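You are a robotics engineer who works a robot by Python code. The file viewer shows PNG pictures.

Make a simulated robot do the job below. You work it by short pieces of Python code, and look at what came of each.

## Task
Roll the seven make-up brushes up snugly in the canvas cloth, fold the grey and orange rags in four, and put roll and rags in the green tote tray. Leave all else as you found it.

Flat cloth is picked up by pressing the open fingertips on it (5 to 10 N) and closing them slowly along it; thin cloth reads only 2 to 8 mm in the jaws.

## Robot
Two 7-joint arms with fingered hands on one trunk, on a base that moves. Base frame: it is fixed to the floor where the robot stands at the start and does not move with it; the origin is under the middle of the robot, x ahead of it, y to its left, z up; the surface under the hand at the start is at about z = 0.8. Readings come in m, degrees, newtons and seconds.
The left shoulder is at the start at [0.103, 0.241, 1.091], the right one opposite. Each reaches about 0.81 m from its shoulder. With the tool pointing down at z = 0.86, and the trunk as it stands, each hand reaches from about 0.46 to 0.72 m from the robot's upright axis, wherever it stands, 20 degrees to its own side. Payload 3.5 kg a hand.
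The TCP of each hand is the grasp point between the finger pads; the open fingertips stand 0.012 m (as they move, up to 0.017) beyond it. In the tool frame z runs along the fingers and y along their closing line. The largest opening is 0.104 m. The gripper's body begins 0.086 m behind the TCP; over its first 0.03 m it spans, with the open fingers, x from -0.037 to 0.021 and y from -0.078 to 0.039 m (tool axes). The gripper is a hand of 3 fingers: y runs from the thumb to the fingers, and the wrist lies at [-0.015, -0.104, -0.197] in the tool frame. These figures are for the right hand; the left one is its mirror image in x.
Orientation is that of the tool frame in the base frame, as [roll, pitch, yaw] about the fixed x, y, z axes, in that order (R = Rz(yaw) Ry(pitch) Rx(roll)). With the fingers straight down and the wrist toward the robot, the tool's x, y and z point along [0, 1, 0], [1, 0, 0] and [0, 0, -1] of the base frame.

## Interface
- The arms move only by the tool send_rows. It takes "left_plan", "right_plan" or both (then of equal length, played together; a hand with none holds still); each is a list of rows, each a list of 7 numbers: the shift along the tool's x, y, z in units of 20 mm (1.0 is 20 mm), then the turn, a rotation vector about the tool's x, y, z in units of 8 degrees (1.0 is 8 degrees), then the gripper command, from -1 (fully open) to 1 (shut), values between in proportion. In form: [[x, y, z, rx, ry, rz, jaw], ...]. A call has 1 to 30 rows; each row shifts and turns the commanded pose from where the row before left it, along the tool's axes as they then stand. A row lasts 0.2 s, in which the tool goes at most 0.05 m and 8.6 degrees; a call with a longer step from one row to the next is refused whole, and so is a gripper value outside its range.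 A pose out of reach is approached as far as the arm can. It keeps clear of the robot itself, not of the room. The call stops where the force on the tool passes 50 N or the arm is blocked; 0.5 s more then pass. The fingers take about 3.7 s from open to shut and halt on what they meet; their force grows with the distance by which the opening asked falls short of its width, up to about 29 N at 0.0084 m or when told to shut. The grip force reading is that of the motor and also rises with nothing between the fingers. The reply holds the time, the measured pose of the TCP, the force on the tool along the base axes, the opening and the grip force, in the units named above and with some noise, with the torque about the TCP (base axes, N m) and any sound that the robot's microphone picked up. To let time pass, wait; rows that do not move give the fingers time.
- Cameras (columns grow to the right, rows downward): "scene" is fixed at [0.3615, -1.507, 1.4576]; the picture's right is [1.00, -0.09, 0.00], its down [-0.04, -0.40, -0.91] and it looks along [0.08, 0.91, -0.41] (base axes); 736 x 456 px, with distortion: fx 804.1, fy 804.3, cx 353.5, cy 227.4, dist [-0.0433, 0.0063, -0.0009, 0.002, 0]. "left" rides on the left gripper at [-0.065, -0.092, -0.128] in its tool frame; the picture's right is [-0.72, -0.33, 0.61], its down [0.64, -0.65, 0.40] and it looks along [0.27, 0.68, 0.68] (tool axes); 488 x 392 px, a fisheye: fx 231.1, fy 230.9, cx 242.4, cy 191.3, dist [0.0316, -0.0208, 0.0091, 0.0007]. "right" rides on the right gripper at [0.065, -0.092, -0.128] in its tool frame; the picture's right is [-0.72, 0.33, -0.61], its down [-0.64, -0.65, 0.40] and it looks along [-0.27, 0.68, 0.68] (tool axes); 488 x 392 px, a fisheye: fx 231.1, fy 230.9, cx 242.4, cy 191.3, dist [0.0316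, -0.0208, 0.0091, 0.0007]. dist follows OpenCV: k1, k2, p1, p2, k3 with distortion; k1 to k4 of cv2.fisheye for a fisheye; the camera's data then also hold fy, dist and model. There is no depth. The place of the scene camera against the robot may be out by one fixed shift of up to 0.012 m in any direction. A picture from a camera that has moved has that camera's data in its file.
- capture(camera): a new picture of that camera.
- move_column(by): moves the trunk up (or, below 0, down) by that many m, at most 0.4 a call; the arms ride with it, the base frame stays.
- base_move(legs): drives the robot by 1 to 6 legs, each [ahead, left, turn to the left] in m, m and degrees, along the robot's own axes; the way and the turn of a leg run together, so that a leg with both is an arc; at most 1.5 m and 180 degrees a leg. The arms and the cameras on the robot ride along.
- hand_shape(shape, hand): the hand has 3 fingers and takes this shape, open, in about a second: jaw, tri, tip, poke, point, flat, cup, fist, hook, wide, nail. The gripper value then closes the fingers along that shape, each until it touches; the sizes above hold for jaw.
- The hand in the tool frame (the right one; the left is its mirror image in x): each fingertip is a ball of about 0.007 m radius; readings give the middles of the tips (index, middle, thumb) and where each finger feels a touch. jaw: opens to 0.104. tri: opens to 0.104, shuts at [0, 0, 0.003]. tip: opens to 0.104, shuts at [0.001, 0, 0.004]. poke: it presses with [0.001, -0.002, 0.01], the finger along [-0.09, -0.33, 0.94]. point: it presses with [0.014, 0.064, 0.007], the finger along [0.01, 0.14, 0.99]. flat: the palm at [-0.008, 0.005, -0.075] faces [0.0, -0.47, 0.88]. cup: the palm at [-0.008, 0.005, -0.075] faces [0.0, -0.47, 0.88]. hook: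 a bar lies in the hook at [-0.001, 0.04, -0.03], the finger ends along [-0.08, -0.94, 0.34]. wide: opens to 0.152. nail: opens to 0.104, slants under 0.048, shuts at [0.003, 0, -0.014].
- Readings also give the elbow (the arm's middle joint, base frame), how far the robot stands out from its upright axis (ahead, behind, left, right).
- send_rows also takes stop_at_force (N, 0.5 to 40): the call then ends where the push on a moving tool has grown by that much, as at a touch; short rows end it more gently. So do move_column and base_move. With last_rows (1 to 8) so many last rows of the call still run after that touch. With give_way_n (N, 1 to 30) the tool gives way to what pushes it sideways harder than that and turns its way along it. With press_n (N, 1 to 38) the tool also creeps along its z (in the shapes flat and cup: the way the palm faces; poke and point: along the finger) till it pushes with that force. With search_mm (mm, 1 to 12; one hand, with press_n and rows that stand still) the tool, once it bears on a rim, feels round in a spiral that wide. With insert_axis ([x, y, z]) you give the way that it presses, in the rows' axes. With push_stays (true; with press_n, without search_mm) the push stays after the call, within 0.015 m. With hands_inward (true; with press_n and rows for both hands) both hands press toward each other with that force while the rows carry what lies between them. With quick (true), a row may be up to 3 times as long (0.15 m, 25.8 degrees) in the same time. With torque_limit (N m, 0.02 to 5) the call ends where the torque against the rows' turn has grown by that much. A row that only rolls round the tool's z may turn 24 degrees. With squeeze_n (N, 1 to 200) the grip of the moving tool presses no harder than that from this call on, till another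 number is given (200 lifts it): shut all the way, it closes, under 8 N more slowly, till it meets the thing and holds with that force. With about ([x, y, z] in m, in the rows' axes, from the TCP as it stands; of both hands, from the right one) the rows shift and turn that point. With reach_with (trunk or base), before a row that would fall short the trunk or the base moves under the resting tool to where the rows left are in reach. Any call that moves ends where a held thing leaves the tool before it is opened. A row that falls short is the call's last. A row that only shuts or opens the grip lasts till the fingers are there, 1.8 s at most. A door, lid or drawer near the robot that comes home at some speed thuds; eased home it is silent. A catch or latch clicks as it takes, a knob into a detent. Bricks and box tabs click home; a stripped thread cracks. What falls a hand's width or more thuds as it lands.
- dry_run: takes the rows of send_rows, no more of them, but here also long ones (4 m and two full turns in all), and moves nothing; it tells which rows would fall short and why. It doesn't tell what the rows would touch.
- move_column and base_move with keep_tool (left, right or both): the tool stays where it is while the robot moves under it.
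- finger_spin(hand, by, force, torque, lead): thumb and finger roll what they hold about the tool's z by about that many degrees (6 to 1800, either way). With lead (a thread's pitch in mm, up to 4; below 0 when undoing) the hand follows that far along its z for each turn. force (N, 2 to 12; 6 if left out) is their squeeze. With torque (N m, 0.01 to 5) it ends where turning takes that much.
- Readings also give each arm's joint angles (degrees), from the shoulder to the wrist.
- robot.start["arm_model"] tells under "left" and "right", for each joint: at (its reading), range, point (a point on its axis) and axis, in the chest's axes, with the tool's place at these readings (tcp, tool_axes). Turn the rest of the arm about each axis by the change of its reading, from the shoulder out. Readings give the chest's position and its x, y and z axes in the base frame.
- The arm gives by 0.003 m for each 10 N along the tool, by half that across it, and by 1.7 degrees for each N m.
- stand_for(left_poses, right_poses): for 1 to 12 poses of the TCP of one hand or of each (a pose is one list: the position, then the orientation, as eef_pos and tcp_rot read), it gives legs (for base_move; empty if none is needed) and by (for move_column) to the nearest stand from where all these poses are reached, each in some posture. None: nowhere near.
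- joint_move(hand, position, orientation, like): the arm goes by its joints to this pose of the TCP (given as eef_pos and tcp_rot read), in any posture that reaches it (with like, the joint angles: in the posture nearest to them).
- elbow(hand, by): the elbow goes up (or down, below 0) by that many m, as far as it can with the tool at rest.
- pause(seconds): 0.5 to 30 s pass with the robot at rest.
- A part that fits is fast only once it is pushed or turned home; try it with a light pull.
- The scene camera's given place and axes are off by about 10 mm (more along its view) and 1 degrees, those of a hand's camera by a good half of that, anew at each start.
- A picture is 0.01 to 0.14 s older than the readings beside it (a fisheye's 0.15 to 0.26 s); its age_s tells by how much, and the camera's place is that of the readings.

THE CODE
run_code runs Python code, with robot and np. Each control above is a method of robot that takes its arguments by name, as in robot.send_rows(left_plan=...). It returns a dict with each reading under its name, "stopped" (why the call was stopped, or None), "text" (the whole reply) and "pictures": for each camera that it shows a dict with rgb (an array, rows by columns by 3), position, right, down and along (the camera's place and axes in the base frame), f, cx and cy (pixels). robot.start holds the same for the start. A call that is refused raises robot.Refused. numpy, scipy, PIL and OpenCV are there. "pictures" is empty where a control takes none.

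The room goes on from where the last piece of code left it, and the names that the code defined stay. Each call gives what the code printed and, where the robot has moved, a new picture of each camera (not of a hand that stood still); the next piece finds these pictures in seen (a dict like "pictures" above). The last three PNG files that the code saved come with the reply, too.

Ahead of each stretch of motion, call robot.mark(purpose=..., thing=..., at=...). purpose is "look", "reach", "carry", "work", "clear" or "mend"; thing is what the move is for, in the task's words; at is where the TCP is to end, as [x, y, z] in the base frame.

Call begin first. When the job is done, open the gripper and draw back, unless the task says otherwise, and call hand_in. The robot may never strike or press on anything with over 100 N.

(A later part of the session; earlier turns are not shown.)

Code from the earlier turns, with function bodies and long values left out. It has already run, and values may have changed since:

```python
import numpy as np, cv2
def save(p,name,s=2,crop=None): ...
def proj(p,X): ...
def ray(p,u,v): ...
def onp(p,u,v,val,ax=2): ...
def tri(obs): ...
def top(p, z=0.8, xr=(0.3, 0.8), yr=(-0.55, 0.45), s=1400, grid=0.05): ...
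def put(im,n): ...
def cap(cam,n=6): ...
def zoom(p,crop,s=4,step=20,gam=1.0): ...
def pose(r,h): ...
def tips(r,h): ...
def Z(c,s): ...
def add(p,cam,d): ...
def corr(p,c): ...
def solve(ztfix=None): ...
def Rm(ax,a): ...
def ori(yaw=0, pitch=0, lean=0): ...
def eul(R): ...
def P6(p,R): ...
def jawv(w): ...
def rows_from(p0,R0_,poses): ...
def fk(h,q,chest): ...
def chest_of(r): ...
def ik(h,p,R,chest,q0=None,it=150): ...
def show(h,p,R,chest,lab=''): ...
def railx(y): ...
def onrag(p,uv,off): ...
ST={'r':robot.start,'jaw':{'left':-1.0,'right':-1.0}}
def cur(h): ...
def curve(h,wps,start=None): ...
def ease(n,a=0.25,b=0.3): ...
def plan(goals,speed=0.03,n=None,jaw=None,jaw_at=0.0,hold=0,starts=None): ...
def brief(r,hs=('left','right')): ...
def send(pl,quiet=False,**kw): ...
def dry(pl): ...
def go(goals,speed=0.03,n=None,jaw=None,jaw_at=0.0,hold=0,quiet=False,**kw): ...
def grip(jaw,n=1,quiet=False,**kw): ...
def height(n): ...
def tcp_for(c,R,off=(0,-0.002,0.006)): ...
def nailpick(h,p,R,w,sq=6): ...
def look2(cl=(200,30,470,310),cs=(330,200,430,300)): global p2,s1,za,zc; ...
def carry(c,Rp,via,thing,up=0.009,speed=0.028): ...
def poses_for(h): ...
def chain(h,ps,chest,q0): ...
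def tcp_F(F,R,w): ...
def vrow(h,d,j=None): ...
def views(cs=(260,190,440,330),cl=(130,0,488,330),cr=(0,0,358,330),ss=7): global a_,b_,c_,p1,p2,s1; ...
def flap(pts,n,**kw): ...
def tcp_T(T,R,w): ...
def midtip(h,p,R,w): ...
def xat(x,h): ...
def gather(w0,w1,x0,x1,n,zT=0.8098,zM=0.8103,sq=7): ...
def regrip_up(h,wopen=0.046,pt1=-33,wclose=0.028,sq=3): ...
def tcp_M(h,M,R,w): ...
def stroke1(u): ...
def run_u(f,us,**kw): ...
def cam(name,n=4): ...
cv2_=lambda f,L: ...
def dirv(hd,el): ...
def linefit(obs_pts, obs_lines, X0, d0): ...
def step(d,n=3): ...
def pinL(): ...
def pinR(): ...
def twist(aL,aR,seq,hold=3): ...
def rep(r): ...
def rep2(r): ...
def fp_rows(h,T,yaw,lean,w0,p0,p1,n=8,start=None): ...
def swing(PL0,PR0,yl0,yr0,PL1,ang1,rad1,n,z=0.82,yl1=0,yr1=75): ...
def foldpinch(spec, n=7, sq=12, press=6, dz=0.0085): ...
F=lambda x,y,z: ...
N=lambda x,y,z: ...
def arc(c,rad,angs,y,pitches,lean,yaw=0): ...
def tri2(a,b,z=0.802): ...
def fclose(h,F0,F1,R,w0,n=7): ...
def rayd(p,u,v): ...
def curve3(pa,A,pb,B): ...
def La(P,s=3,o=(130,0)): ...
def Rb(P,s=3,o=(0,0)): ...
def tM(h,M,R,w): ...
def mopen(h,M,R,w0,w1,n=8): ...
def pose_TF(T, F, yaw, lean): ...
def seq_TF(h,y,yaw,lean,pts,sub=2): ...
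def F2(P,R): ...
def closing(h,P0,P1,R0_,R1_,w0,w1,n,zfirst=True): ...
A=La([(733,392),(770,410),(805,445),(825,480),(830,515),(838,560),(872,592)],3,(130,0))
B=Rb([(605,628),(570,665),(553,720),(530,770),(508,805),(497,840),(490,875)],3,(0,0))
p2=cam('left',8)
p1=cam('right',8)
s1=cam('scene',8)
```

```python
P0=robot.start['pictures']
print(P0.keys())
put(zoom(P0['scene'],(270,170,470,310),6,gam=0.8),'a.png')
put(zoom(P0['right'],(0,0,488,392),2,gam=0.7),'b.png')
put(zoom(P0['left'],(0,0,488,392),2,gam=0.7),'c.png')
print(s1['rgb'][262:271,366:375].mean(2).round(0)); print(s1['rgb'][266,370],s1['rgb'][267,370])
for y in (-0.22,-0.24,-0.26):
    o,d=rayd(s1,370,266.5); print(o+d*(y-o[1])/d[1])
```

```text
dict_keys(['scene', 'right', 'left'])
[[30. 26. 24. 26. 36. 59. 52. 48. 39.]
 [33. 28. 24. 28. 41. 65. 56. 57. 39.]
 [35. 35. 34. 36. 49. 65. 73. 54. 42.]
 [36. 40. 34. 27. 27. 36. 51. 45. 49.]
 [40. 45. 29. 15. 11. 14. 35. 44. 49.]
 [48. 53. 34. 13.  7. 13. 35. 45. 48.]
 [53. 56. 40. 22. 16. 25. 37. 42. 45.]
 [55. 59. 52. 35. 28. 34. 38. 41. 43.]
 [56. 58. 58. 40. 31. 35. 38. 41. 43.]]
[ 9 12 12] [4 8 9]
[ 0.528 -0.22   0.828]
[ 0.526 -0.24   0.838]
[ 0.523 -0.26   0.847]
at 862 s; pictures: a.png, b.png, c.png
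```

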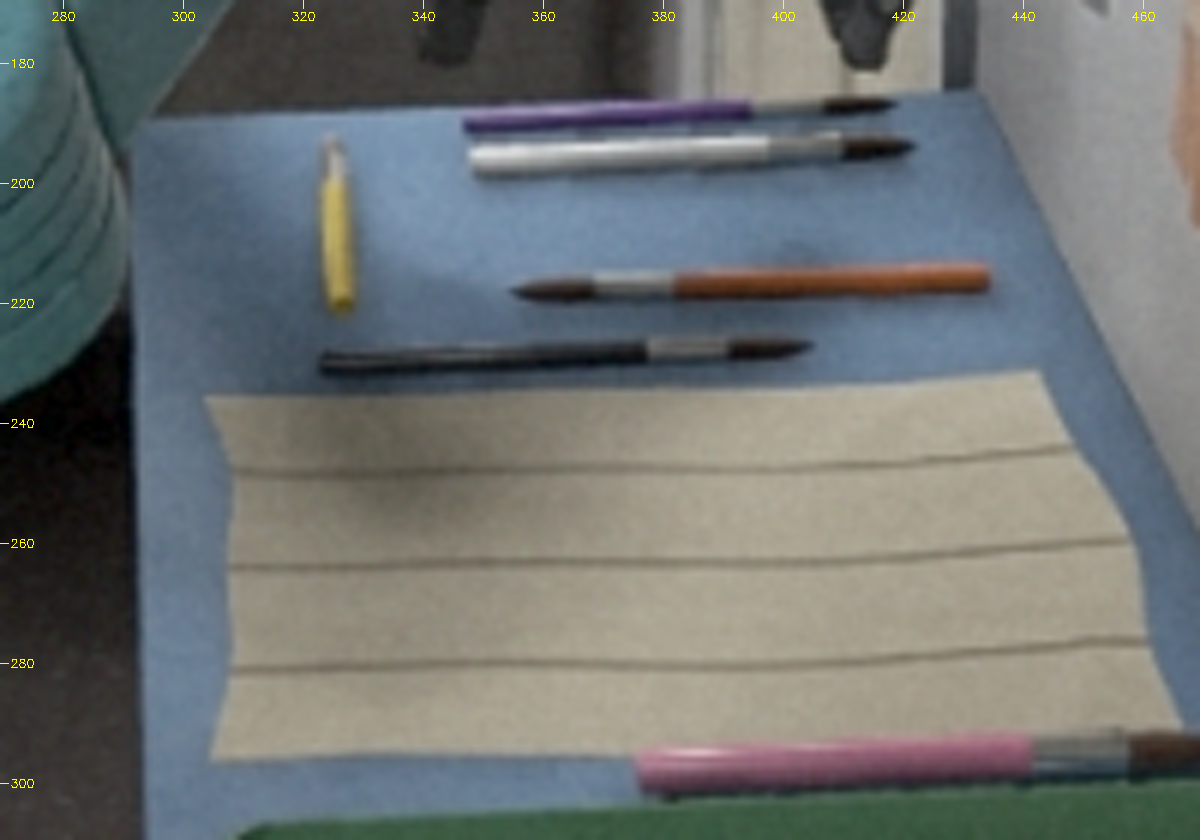

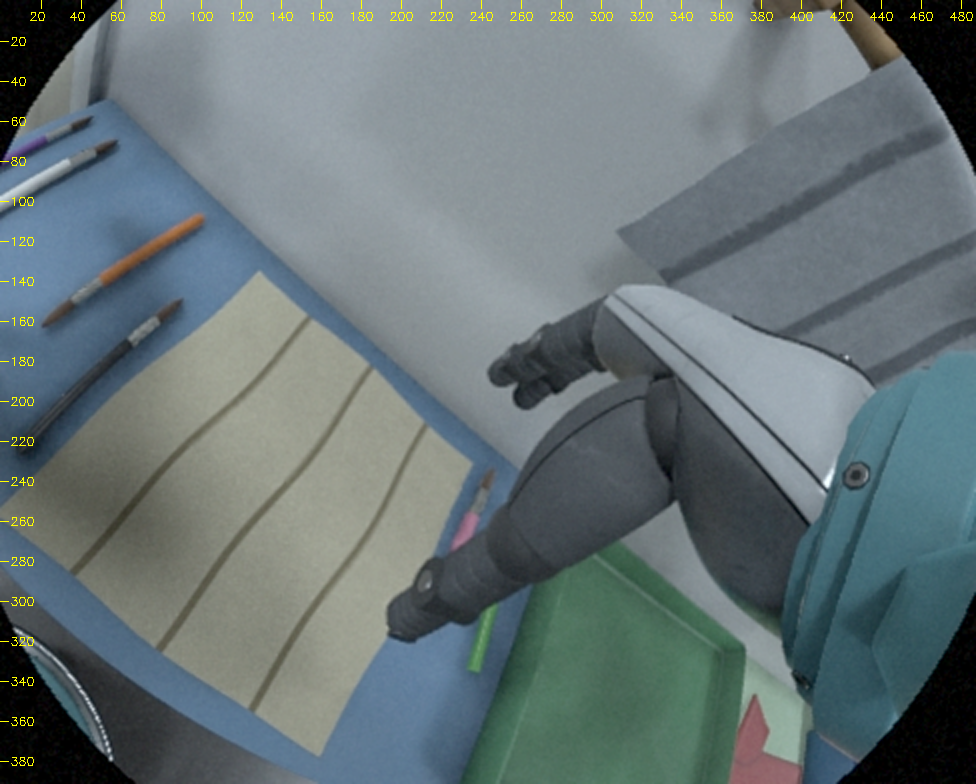

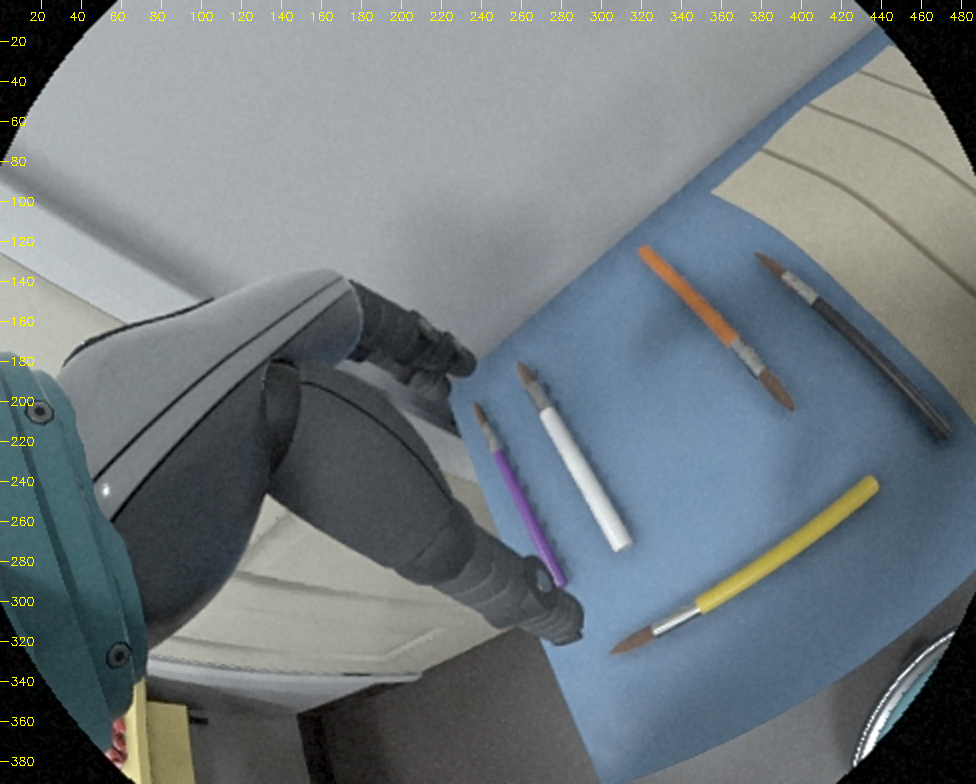

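```python
RL=ori(16,1,13);RR=ori(12,0,-16)
wL=0.078
PL=np.array([0.4825,-0.137,0.815]);PR=np.array([0.527,-0.246,0.873])
pl=plan({'left':[(PL+[0,0.012,0.05],RL),(PL,RL)],'right':[(PR,RR)]},n=12,jaw={'left':jawv(wL)},hold=1)
print(dry(pl))
for nm,t in (('idx',[-0.006,wL/2+0.007,0.0037]),('mid',[0.011,wL/2+0.007,0.004]),('th',[0,-wL/2-0.007,0.0026])): print(nm,PL+RL@np.array(t))
print('camL',PL+RL@np.array([-0.065,-0.092,-0.128]),'camR',PR+RR@np.array([0.065,-0.092,-0.128]))
print('camL in right tool frame',RR.T@(PL+RL@np.array([-0.065,-0.092,-0.128])-PR))
```

```text
13 rows: every row is in reach
left fingertips at the last pose, as now bent (base frame): [[0.532, -0.13, 0.812], [0.527, -0.114, 0.809], [0.435, -0.152, 0.814]]
right fingertips at the last pose, as now bent (base frame): [[0.534, -0.238, 0.872], [0.539, -0.254, 0.867], [0.522, -0.246, 0.873]]
every row is in reach
left fingertips at the last pose, as now bent (base frame): [[0.532, -0.13, 0.812], [0.527, -0.114, 0.809], [0.435, -0.152, 0.814]]
right fingertips at the last pose, as now bent (base frame): [[0.534, -0.238, 0.872], [0.539, -0.254, 0.867], [0.522, -0.246, 0.873]]
idx [ 0.529 -0.131  0.812]
mid [ 0.524 -0.115  0.808]
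th [ 0.438 -0.15   0.813]
camL [ 0.406 -0.195  0.956] camR [ 0.431 -0.239  1.014]
camL in right tool frame [ 0.095 -0.108 -0.059]
at 862 s; pictures: scene
```

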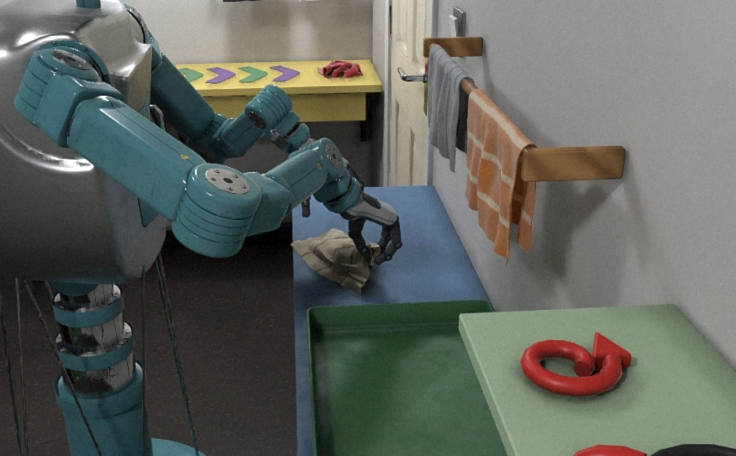

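```python
robot.mark(purpose='reach',thing='canvas roll with the brushes',at=[float(a) for a in PL])
r=send(pl,stop_at_force=8)
print(tips(r,'left'))
views(cl=(130,0,488,360))
```

```text
t=867.3 stopped=None
 l p=[ 0.482 -0.138  0.816] rot=[-179.2, 12.9, 106.5] F=[0.5, 1.4, 1.3] open=0.0788 ff=0.1 q=[ 35   8 -56 102  -4 -89  77]
 r p=[ 0.527 -0.246  0.874] rot=[-179.9, -16.1, 102.0] F=[1.4, 0.5, 0.3] open=0.0100 ff=12.1 q=[ 69  44 -80 107  44 -53  64]
 extra {'left_touch': [None, [0.0148, 0.0462, 0.012], None], "left joints allow a turn about the tool's z of": [230.0, -50.0], "right joints allow a turn about the tool's z of": [170.0, -30.0]}
[[ 0.529 -0.131  0.813]
 [ 0.523 -0.115  0.809]
 [ 0.438 -0.151  0.815]]
at 867 s; pictures: scene, right, left, a.png, b.png, c.png
```

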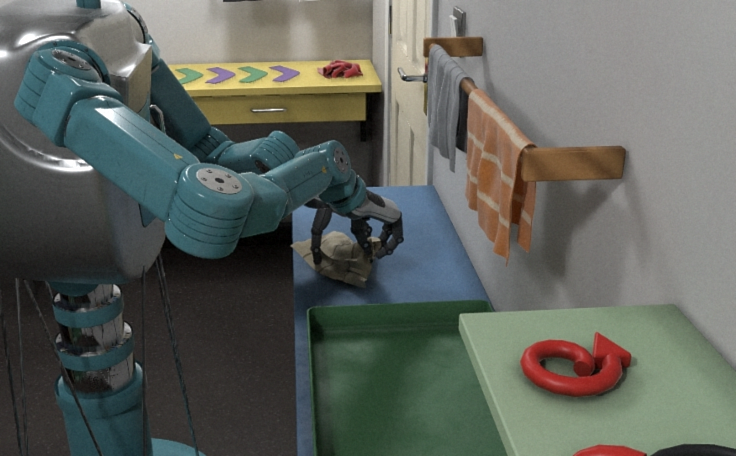

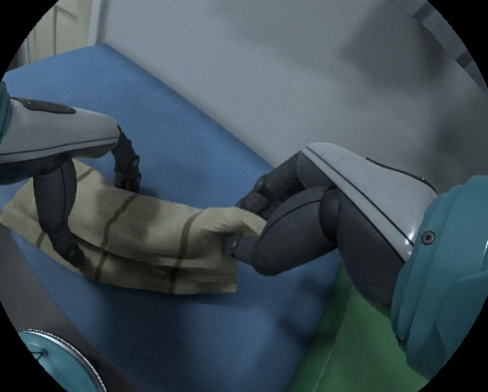

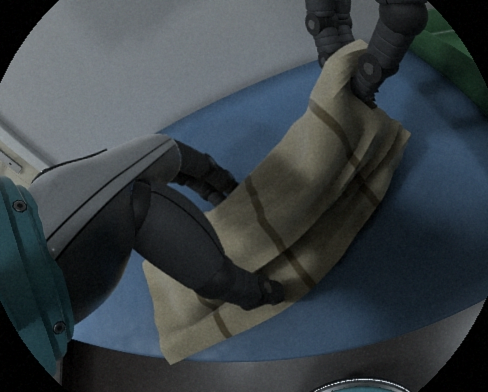

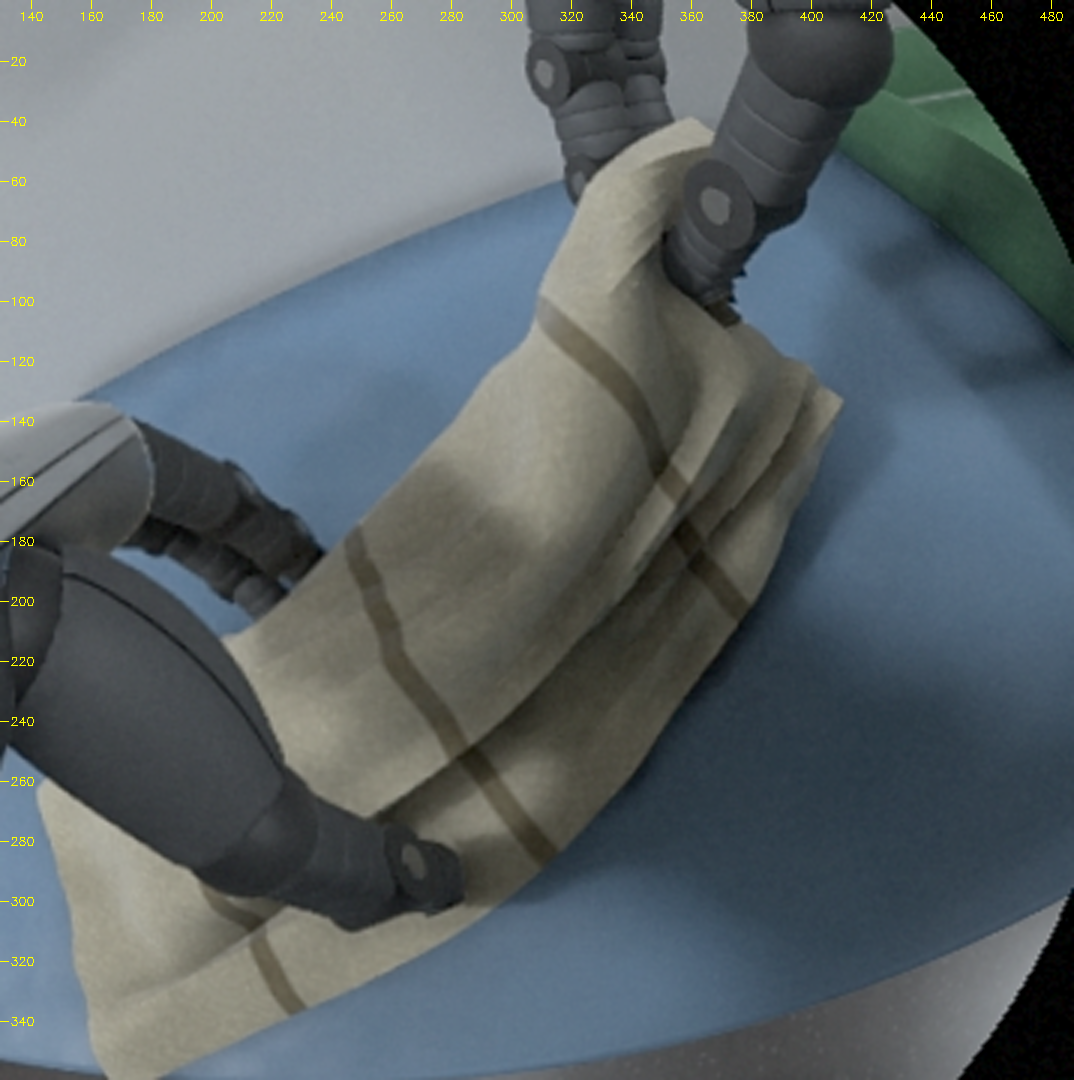

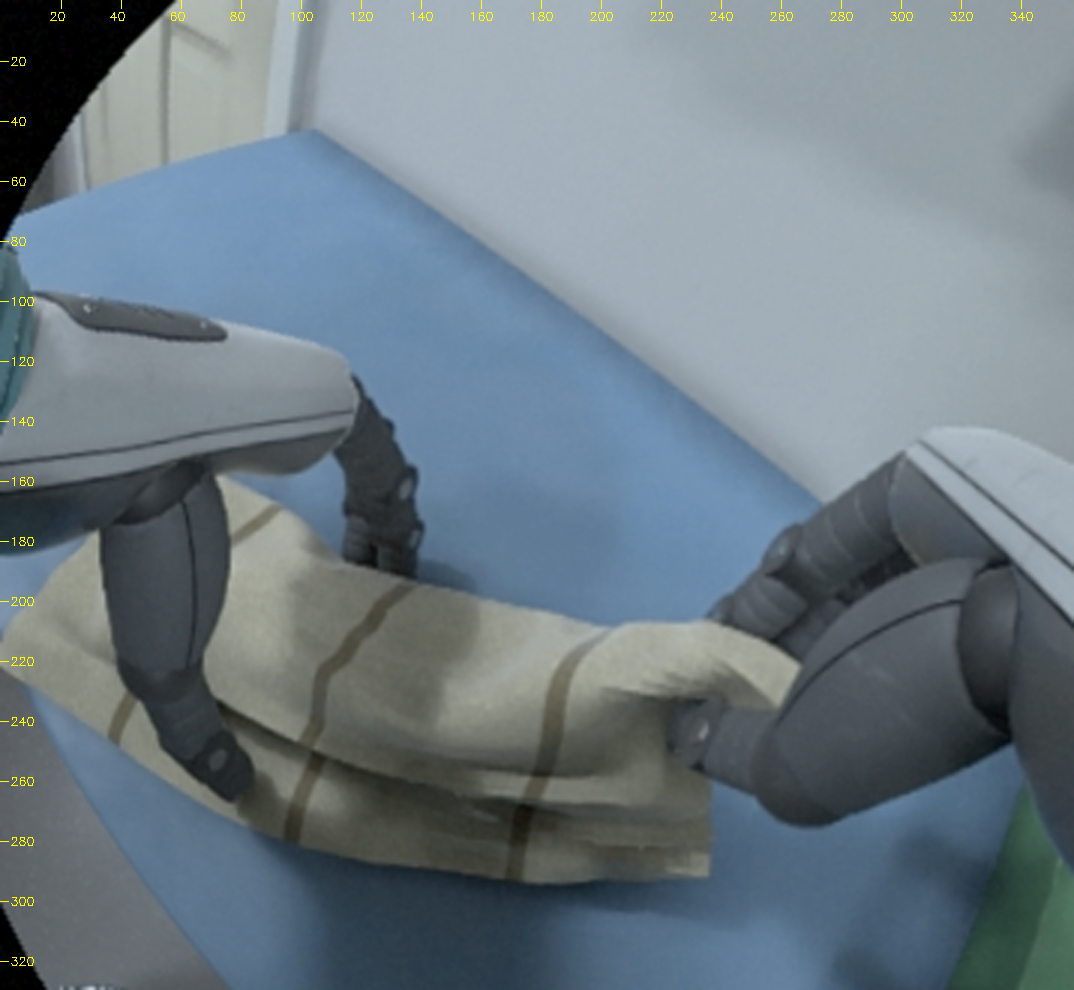

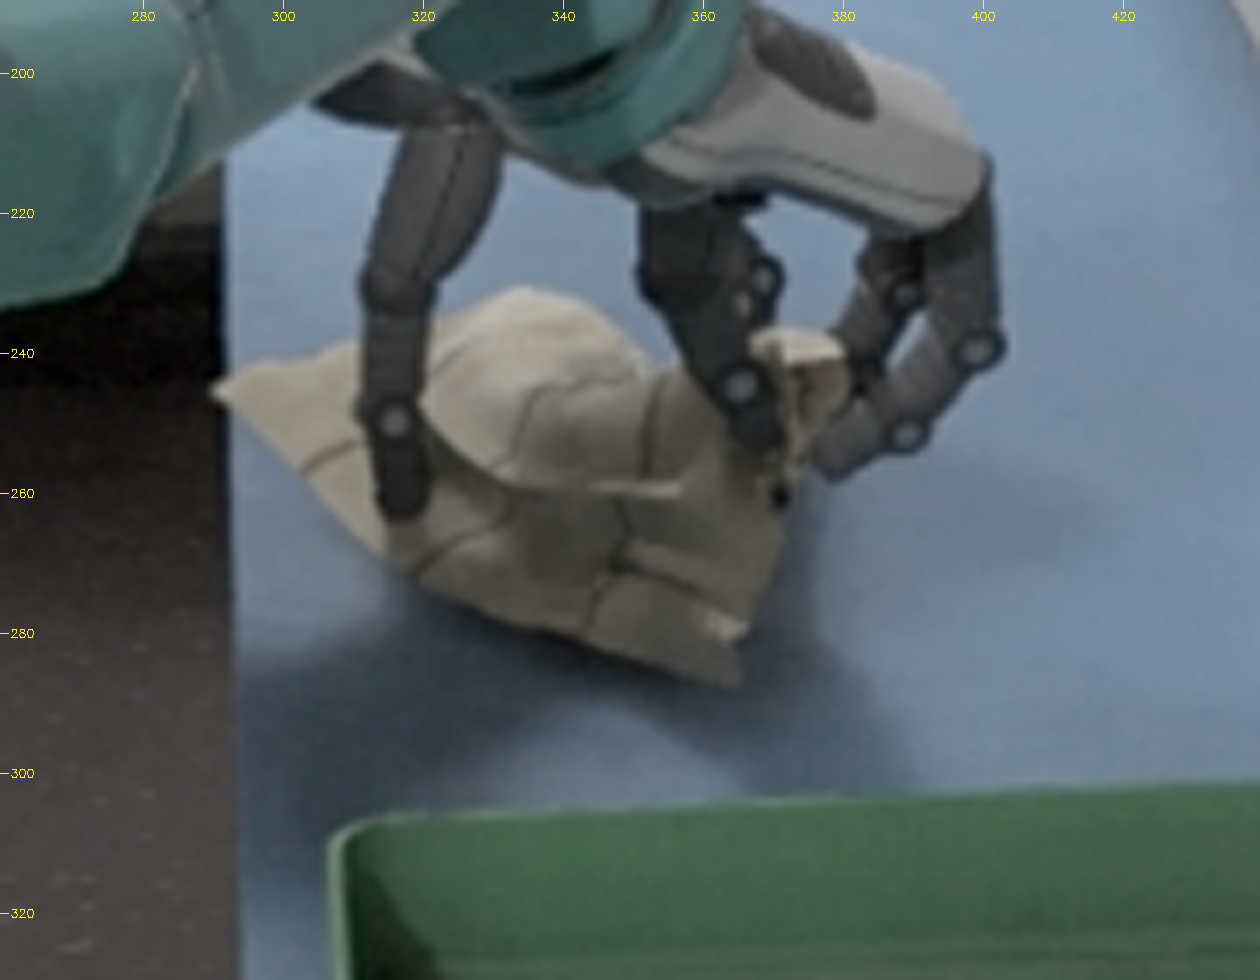

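```python
p2=cam('left',10);s1=cam('scene',10)
put(zoom(p2,(335,60,415,140),13,step=10,gam=0.5),'a.png');put(zoom(s1,(350,235,395,280),20,step=5,gam=0.55),'c.png')
for y in (-0.22,-0.23,-0.24,-0.25,-0.26):
    o,d=rayd(s1,371,260.5); X=o+d*(y-o[1])/d[1]; print(X,proj(p2,X))
print(tips(ST['r'],'right'), proj(p2,tips(ST['r'],'right')))
```

```text
[ 0.53  -0.22   0.839] [330.057 130.102]
[ 0.529 -0.23   0.844] [342.508 121.583]
[ 0.527 -0.24   0.849] [355.307 112.829]
[ 0.526 -0.25   0.854] [368.354 103.91 ]
[ 0.525 -0.26   0.859] [381.538  94.9  ]
[[ 0.535 -0.239  0.872]
 [ 0.538 -0.254  0.868]
 [ 0.522 -0.246  0.873]] [[343.854  79.477]
 [363.1    76.456]
 [363.058  84.407]]
at 867 s; pictures: a.png, c.png
```

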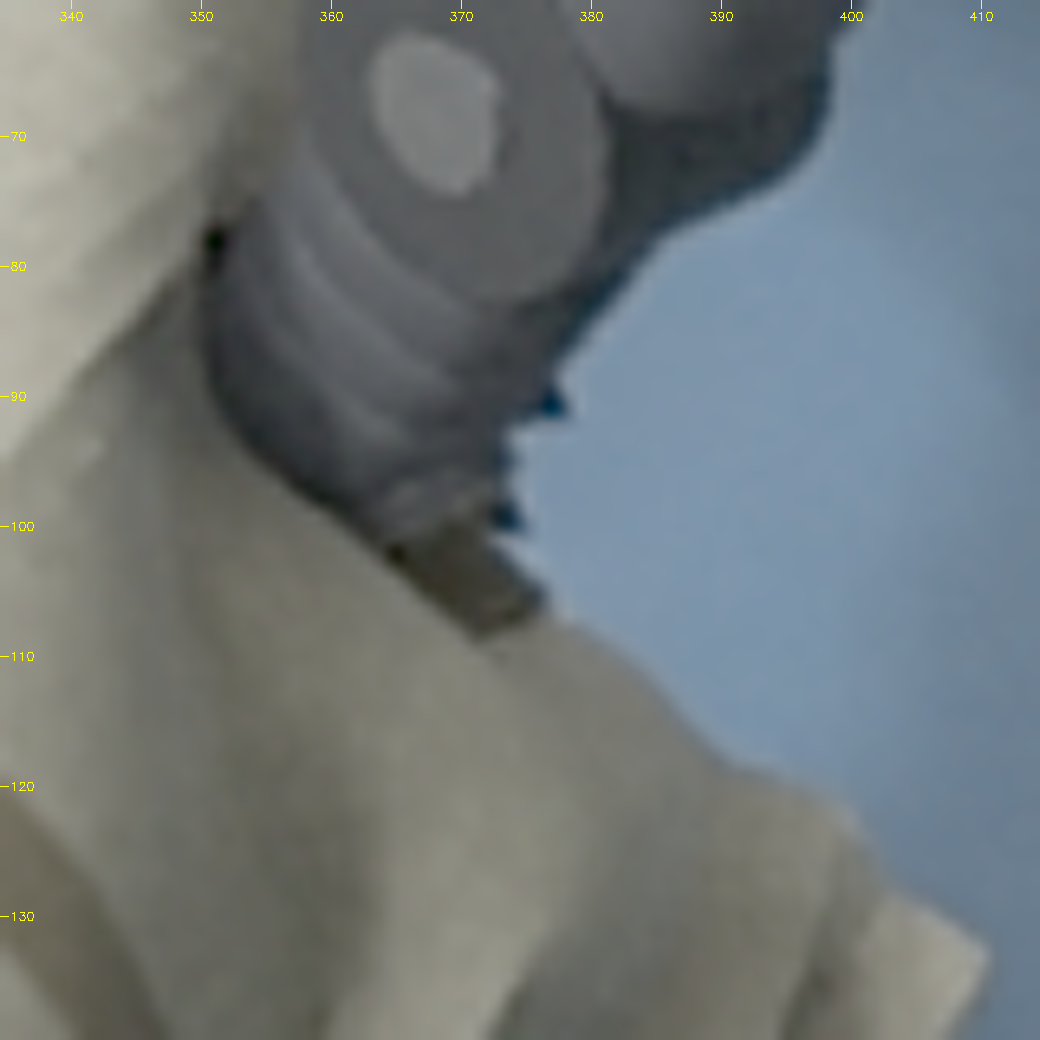

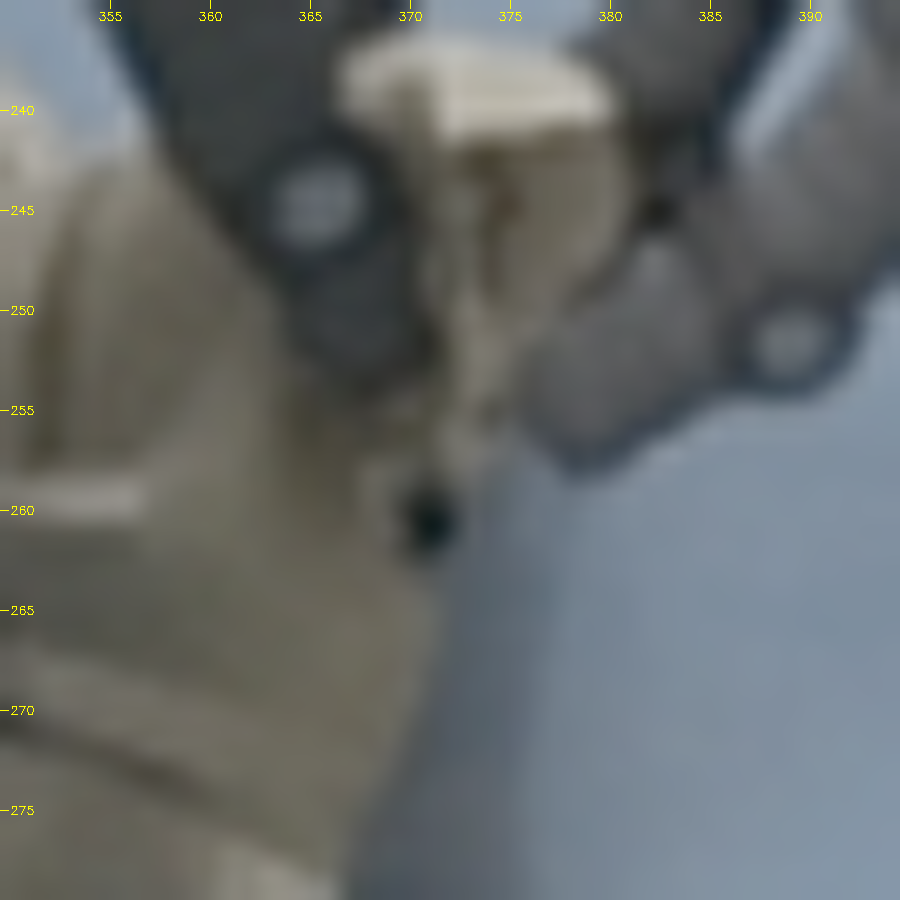

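```python
robot.mark(purpose='work',thing='canvas roll with the brushes',at=[0.4835,-0.137,0.8135])
PL1=np.array([0.484,-0.137,0.8138]);RL1=ori(16,-0.5,11)
ps=closing('left',PL,PL1,RL1,RL1,wL,0.035,9)
r=send({'left_plan':rows_from(*cur('left'),ps)},squeeze_n=8)
print(tips(r,'left'))
views(cl=(130,0,488,360))
```

```text
t=870.5 stopped=None
 l p=[ 0.485 -0.136  0.814] rot=[179.6, 11.1, 105.8] F=[0.8, 1.3, 1.6] open=0.0307 ff=1.6 q=[ 36   8 -57 101  -5 -89  76]
 extra {'left_touch': [None, [0.0144, 0.0214, 0.011], None], "left joints allow a turn about the tool's z of": [230.0, -50.0]}
[[ 0.507 -0.136  0.812]
 [ 0.504 -0.12   0.807]
 [ 0.467 -0.141  0.811]]
at 871 s; pictures: scene, left, a.png, b.png, c.png
```

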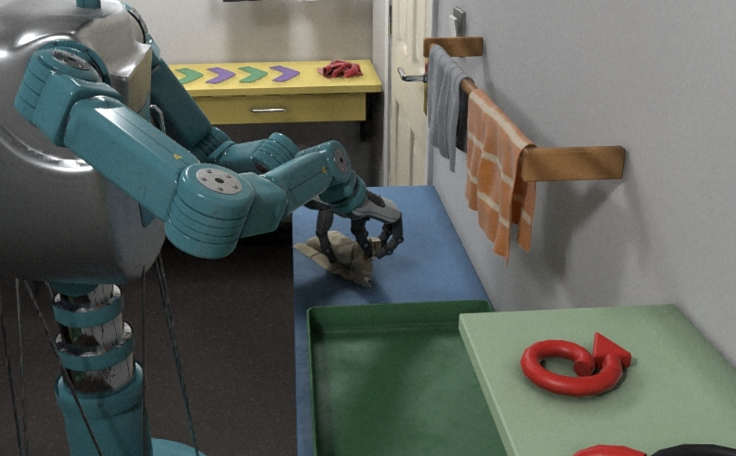

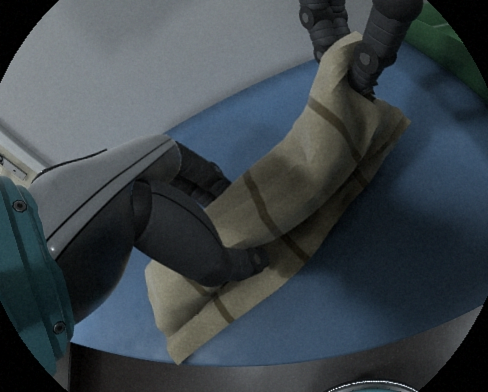

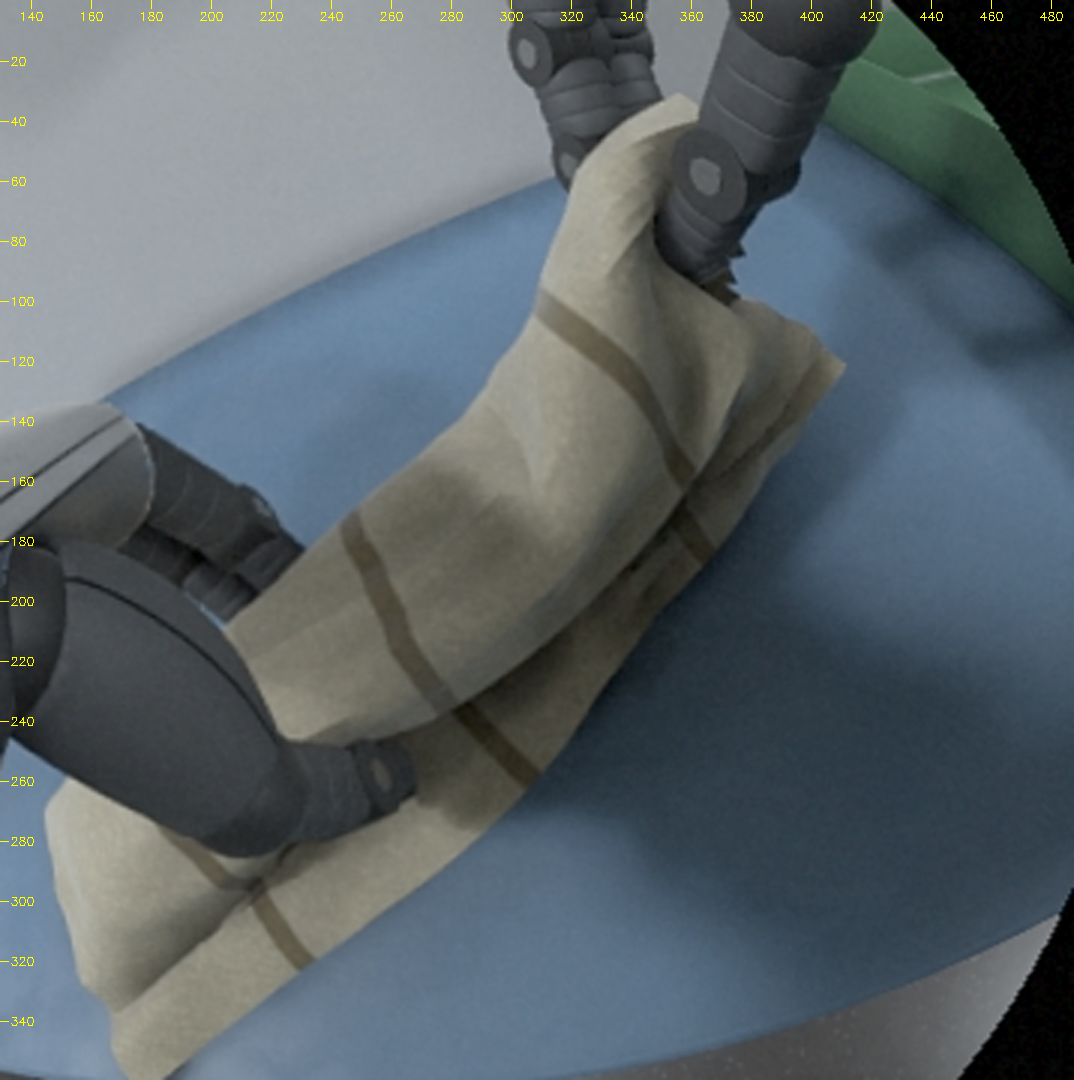

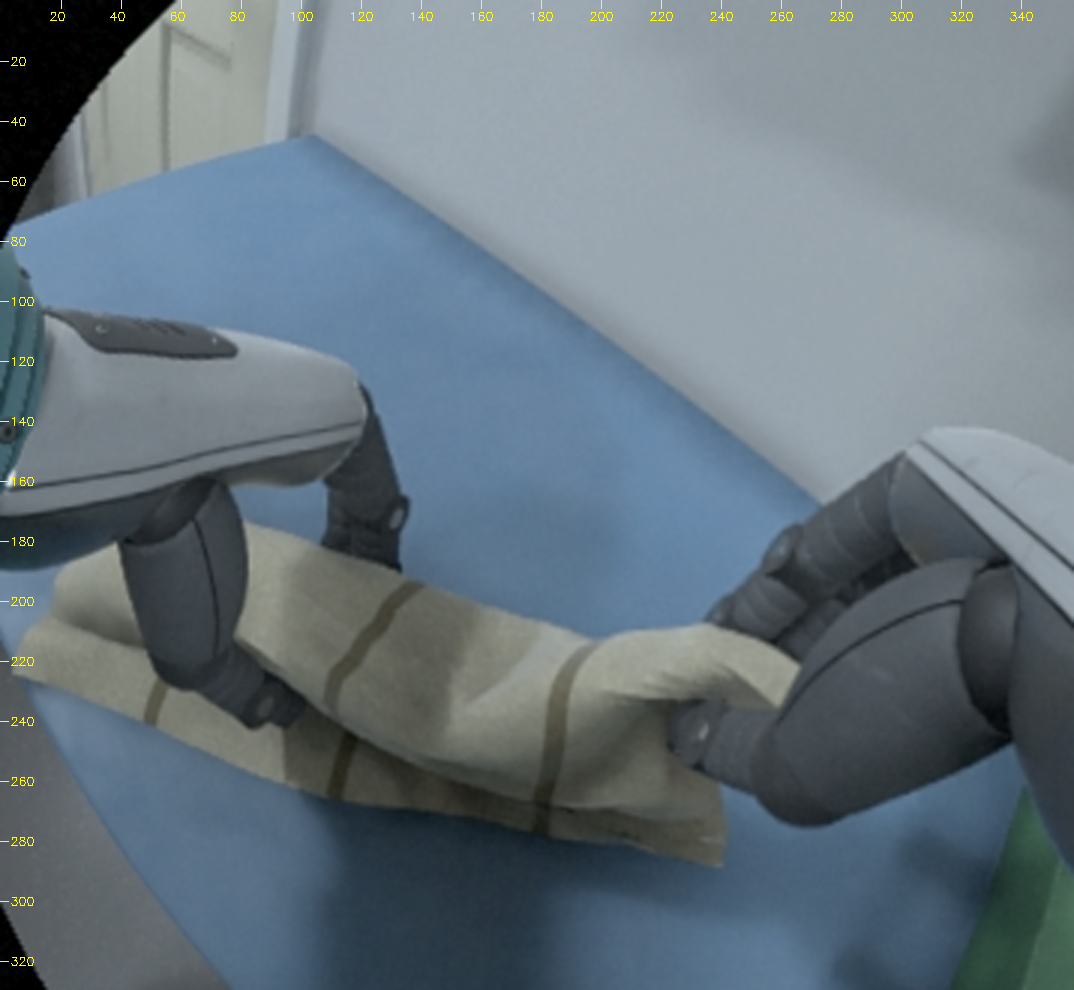

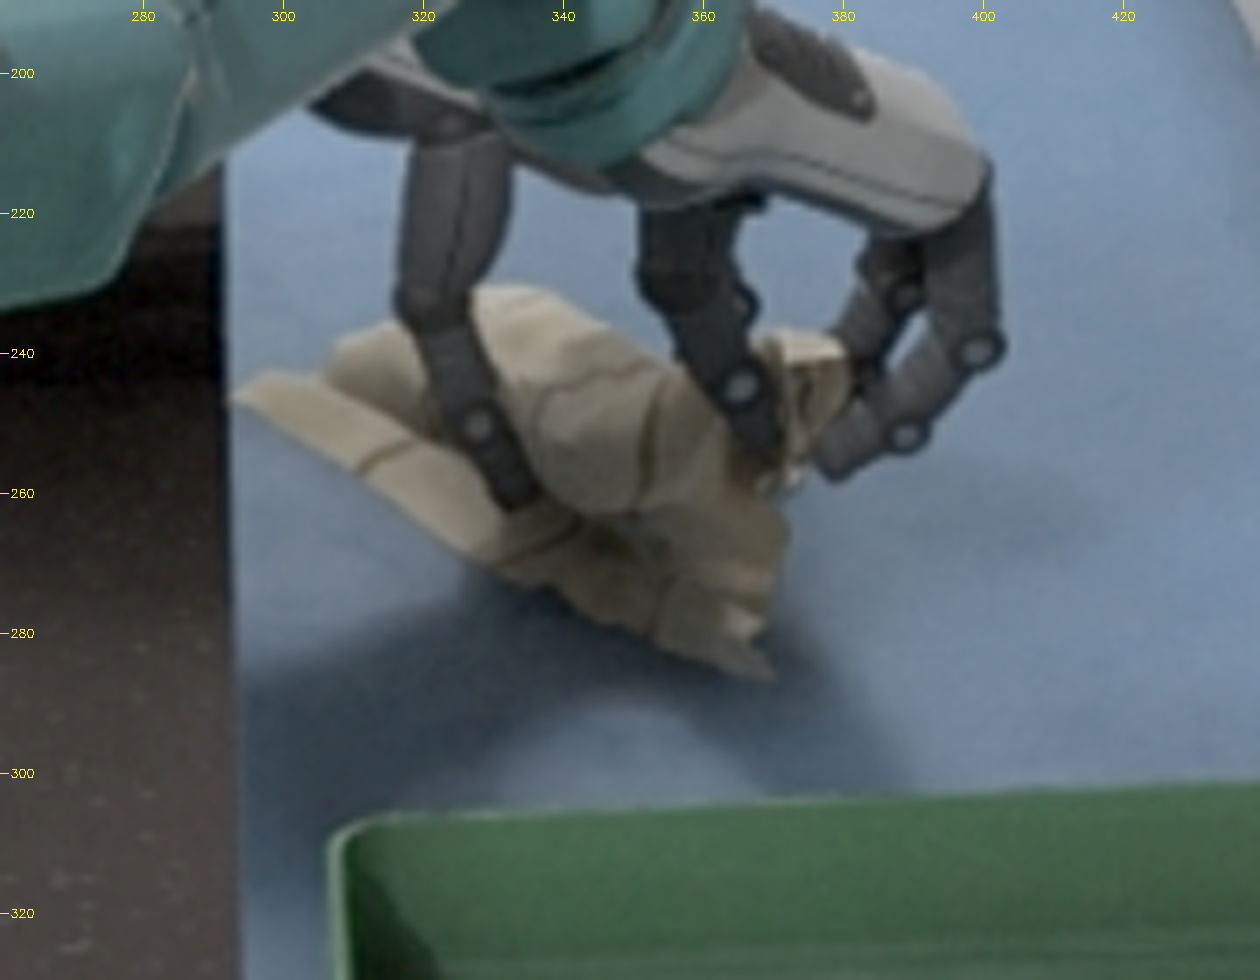

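```python
r=send({'left_plan':rows_from(*cur('left'),[(PL1+[0,0,0.0003],RL1,1.0)]*6)},squeeze_n=8)
print(tips(r,'left'))
views(cl=(130,0,488,360))
```

```text
t=873.1 stopped=None
 l p=[ 0.484 -0.137  0.814] rot=[179.6, 11.2, 105.8] F=[0.8, 1.1, 0.3] open=0.0222 ff=3.4 q=[ 36   8 -57 102  -5 -90  76]
 extra {'left_mean force': [0.68, 0.92, 0.45], 'left_touch': [None, [0.0149, 0.0144, 0.011], None], 'right_mean force': [1.15, 0.49, 0.76], "left joints allow a turn about the tool's z of": [230.0, -50.0]}
[[ 0.502 -0.139  0.811]
 [ 0.498 -0.123  0.809]
 [ 0.47  -0.143  0.812]]
at 874 s; pictures: scene, left, a.png, b.png, c.png
```

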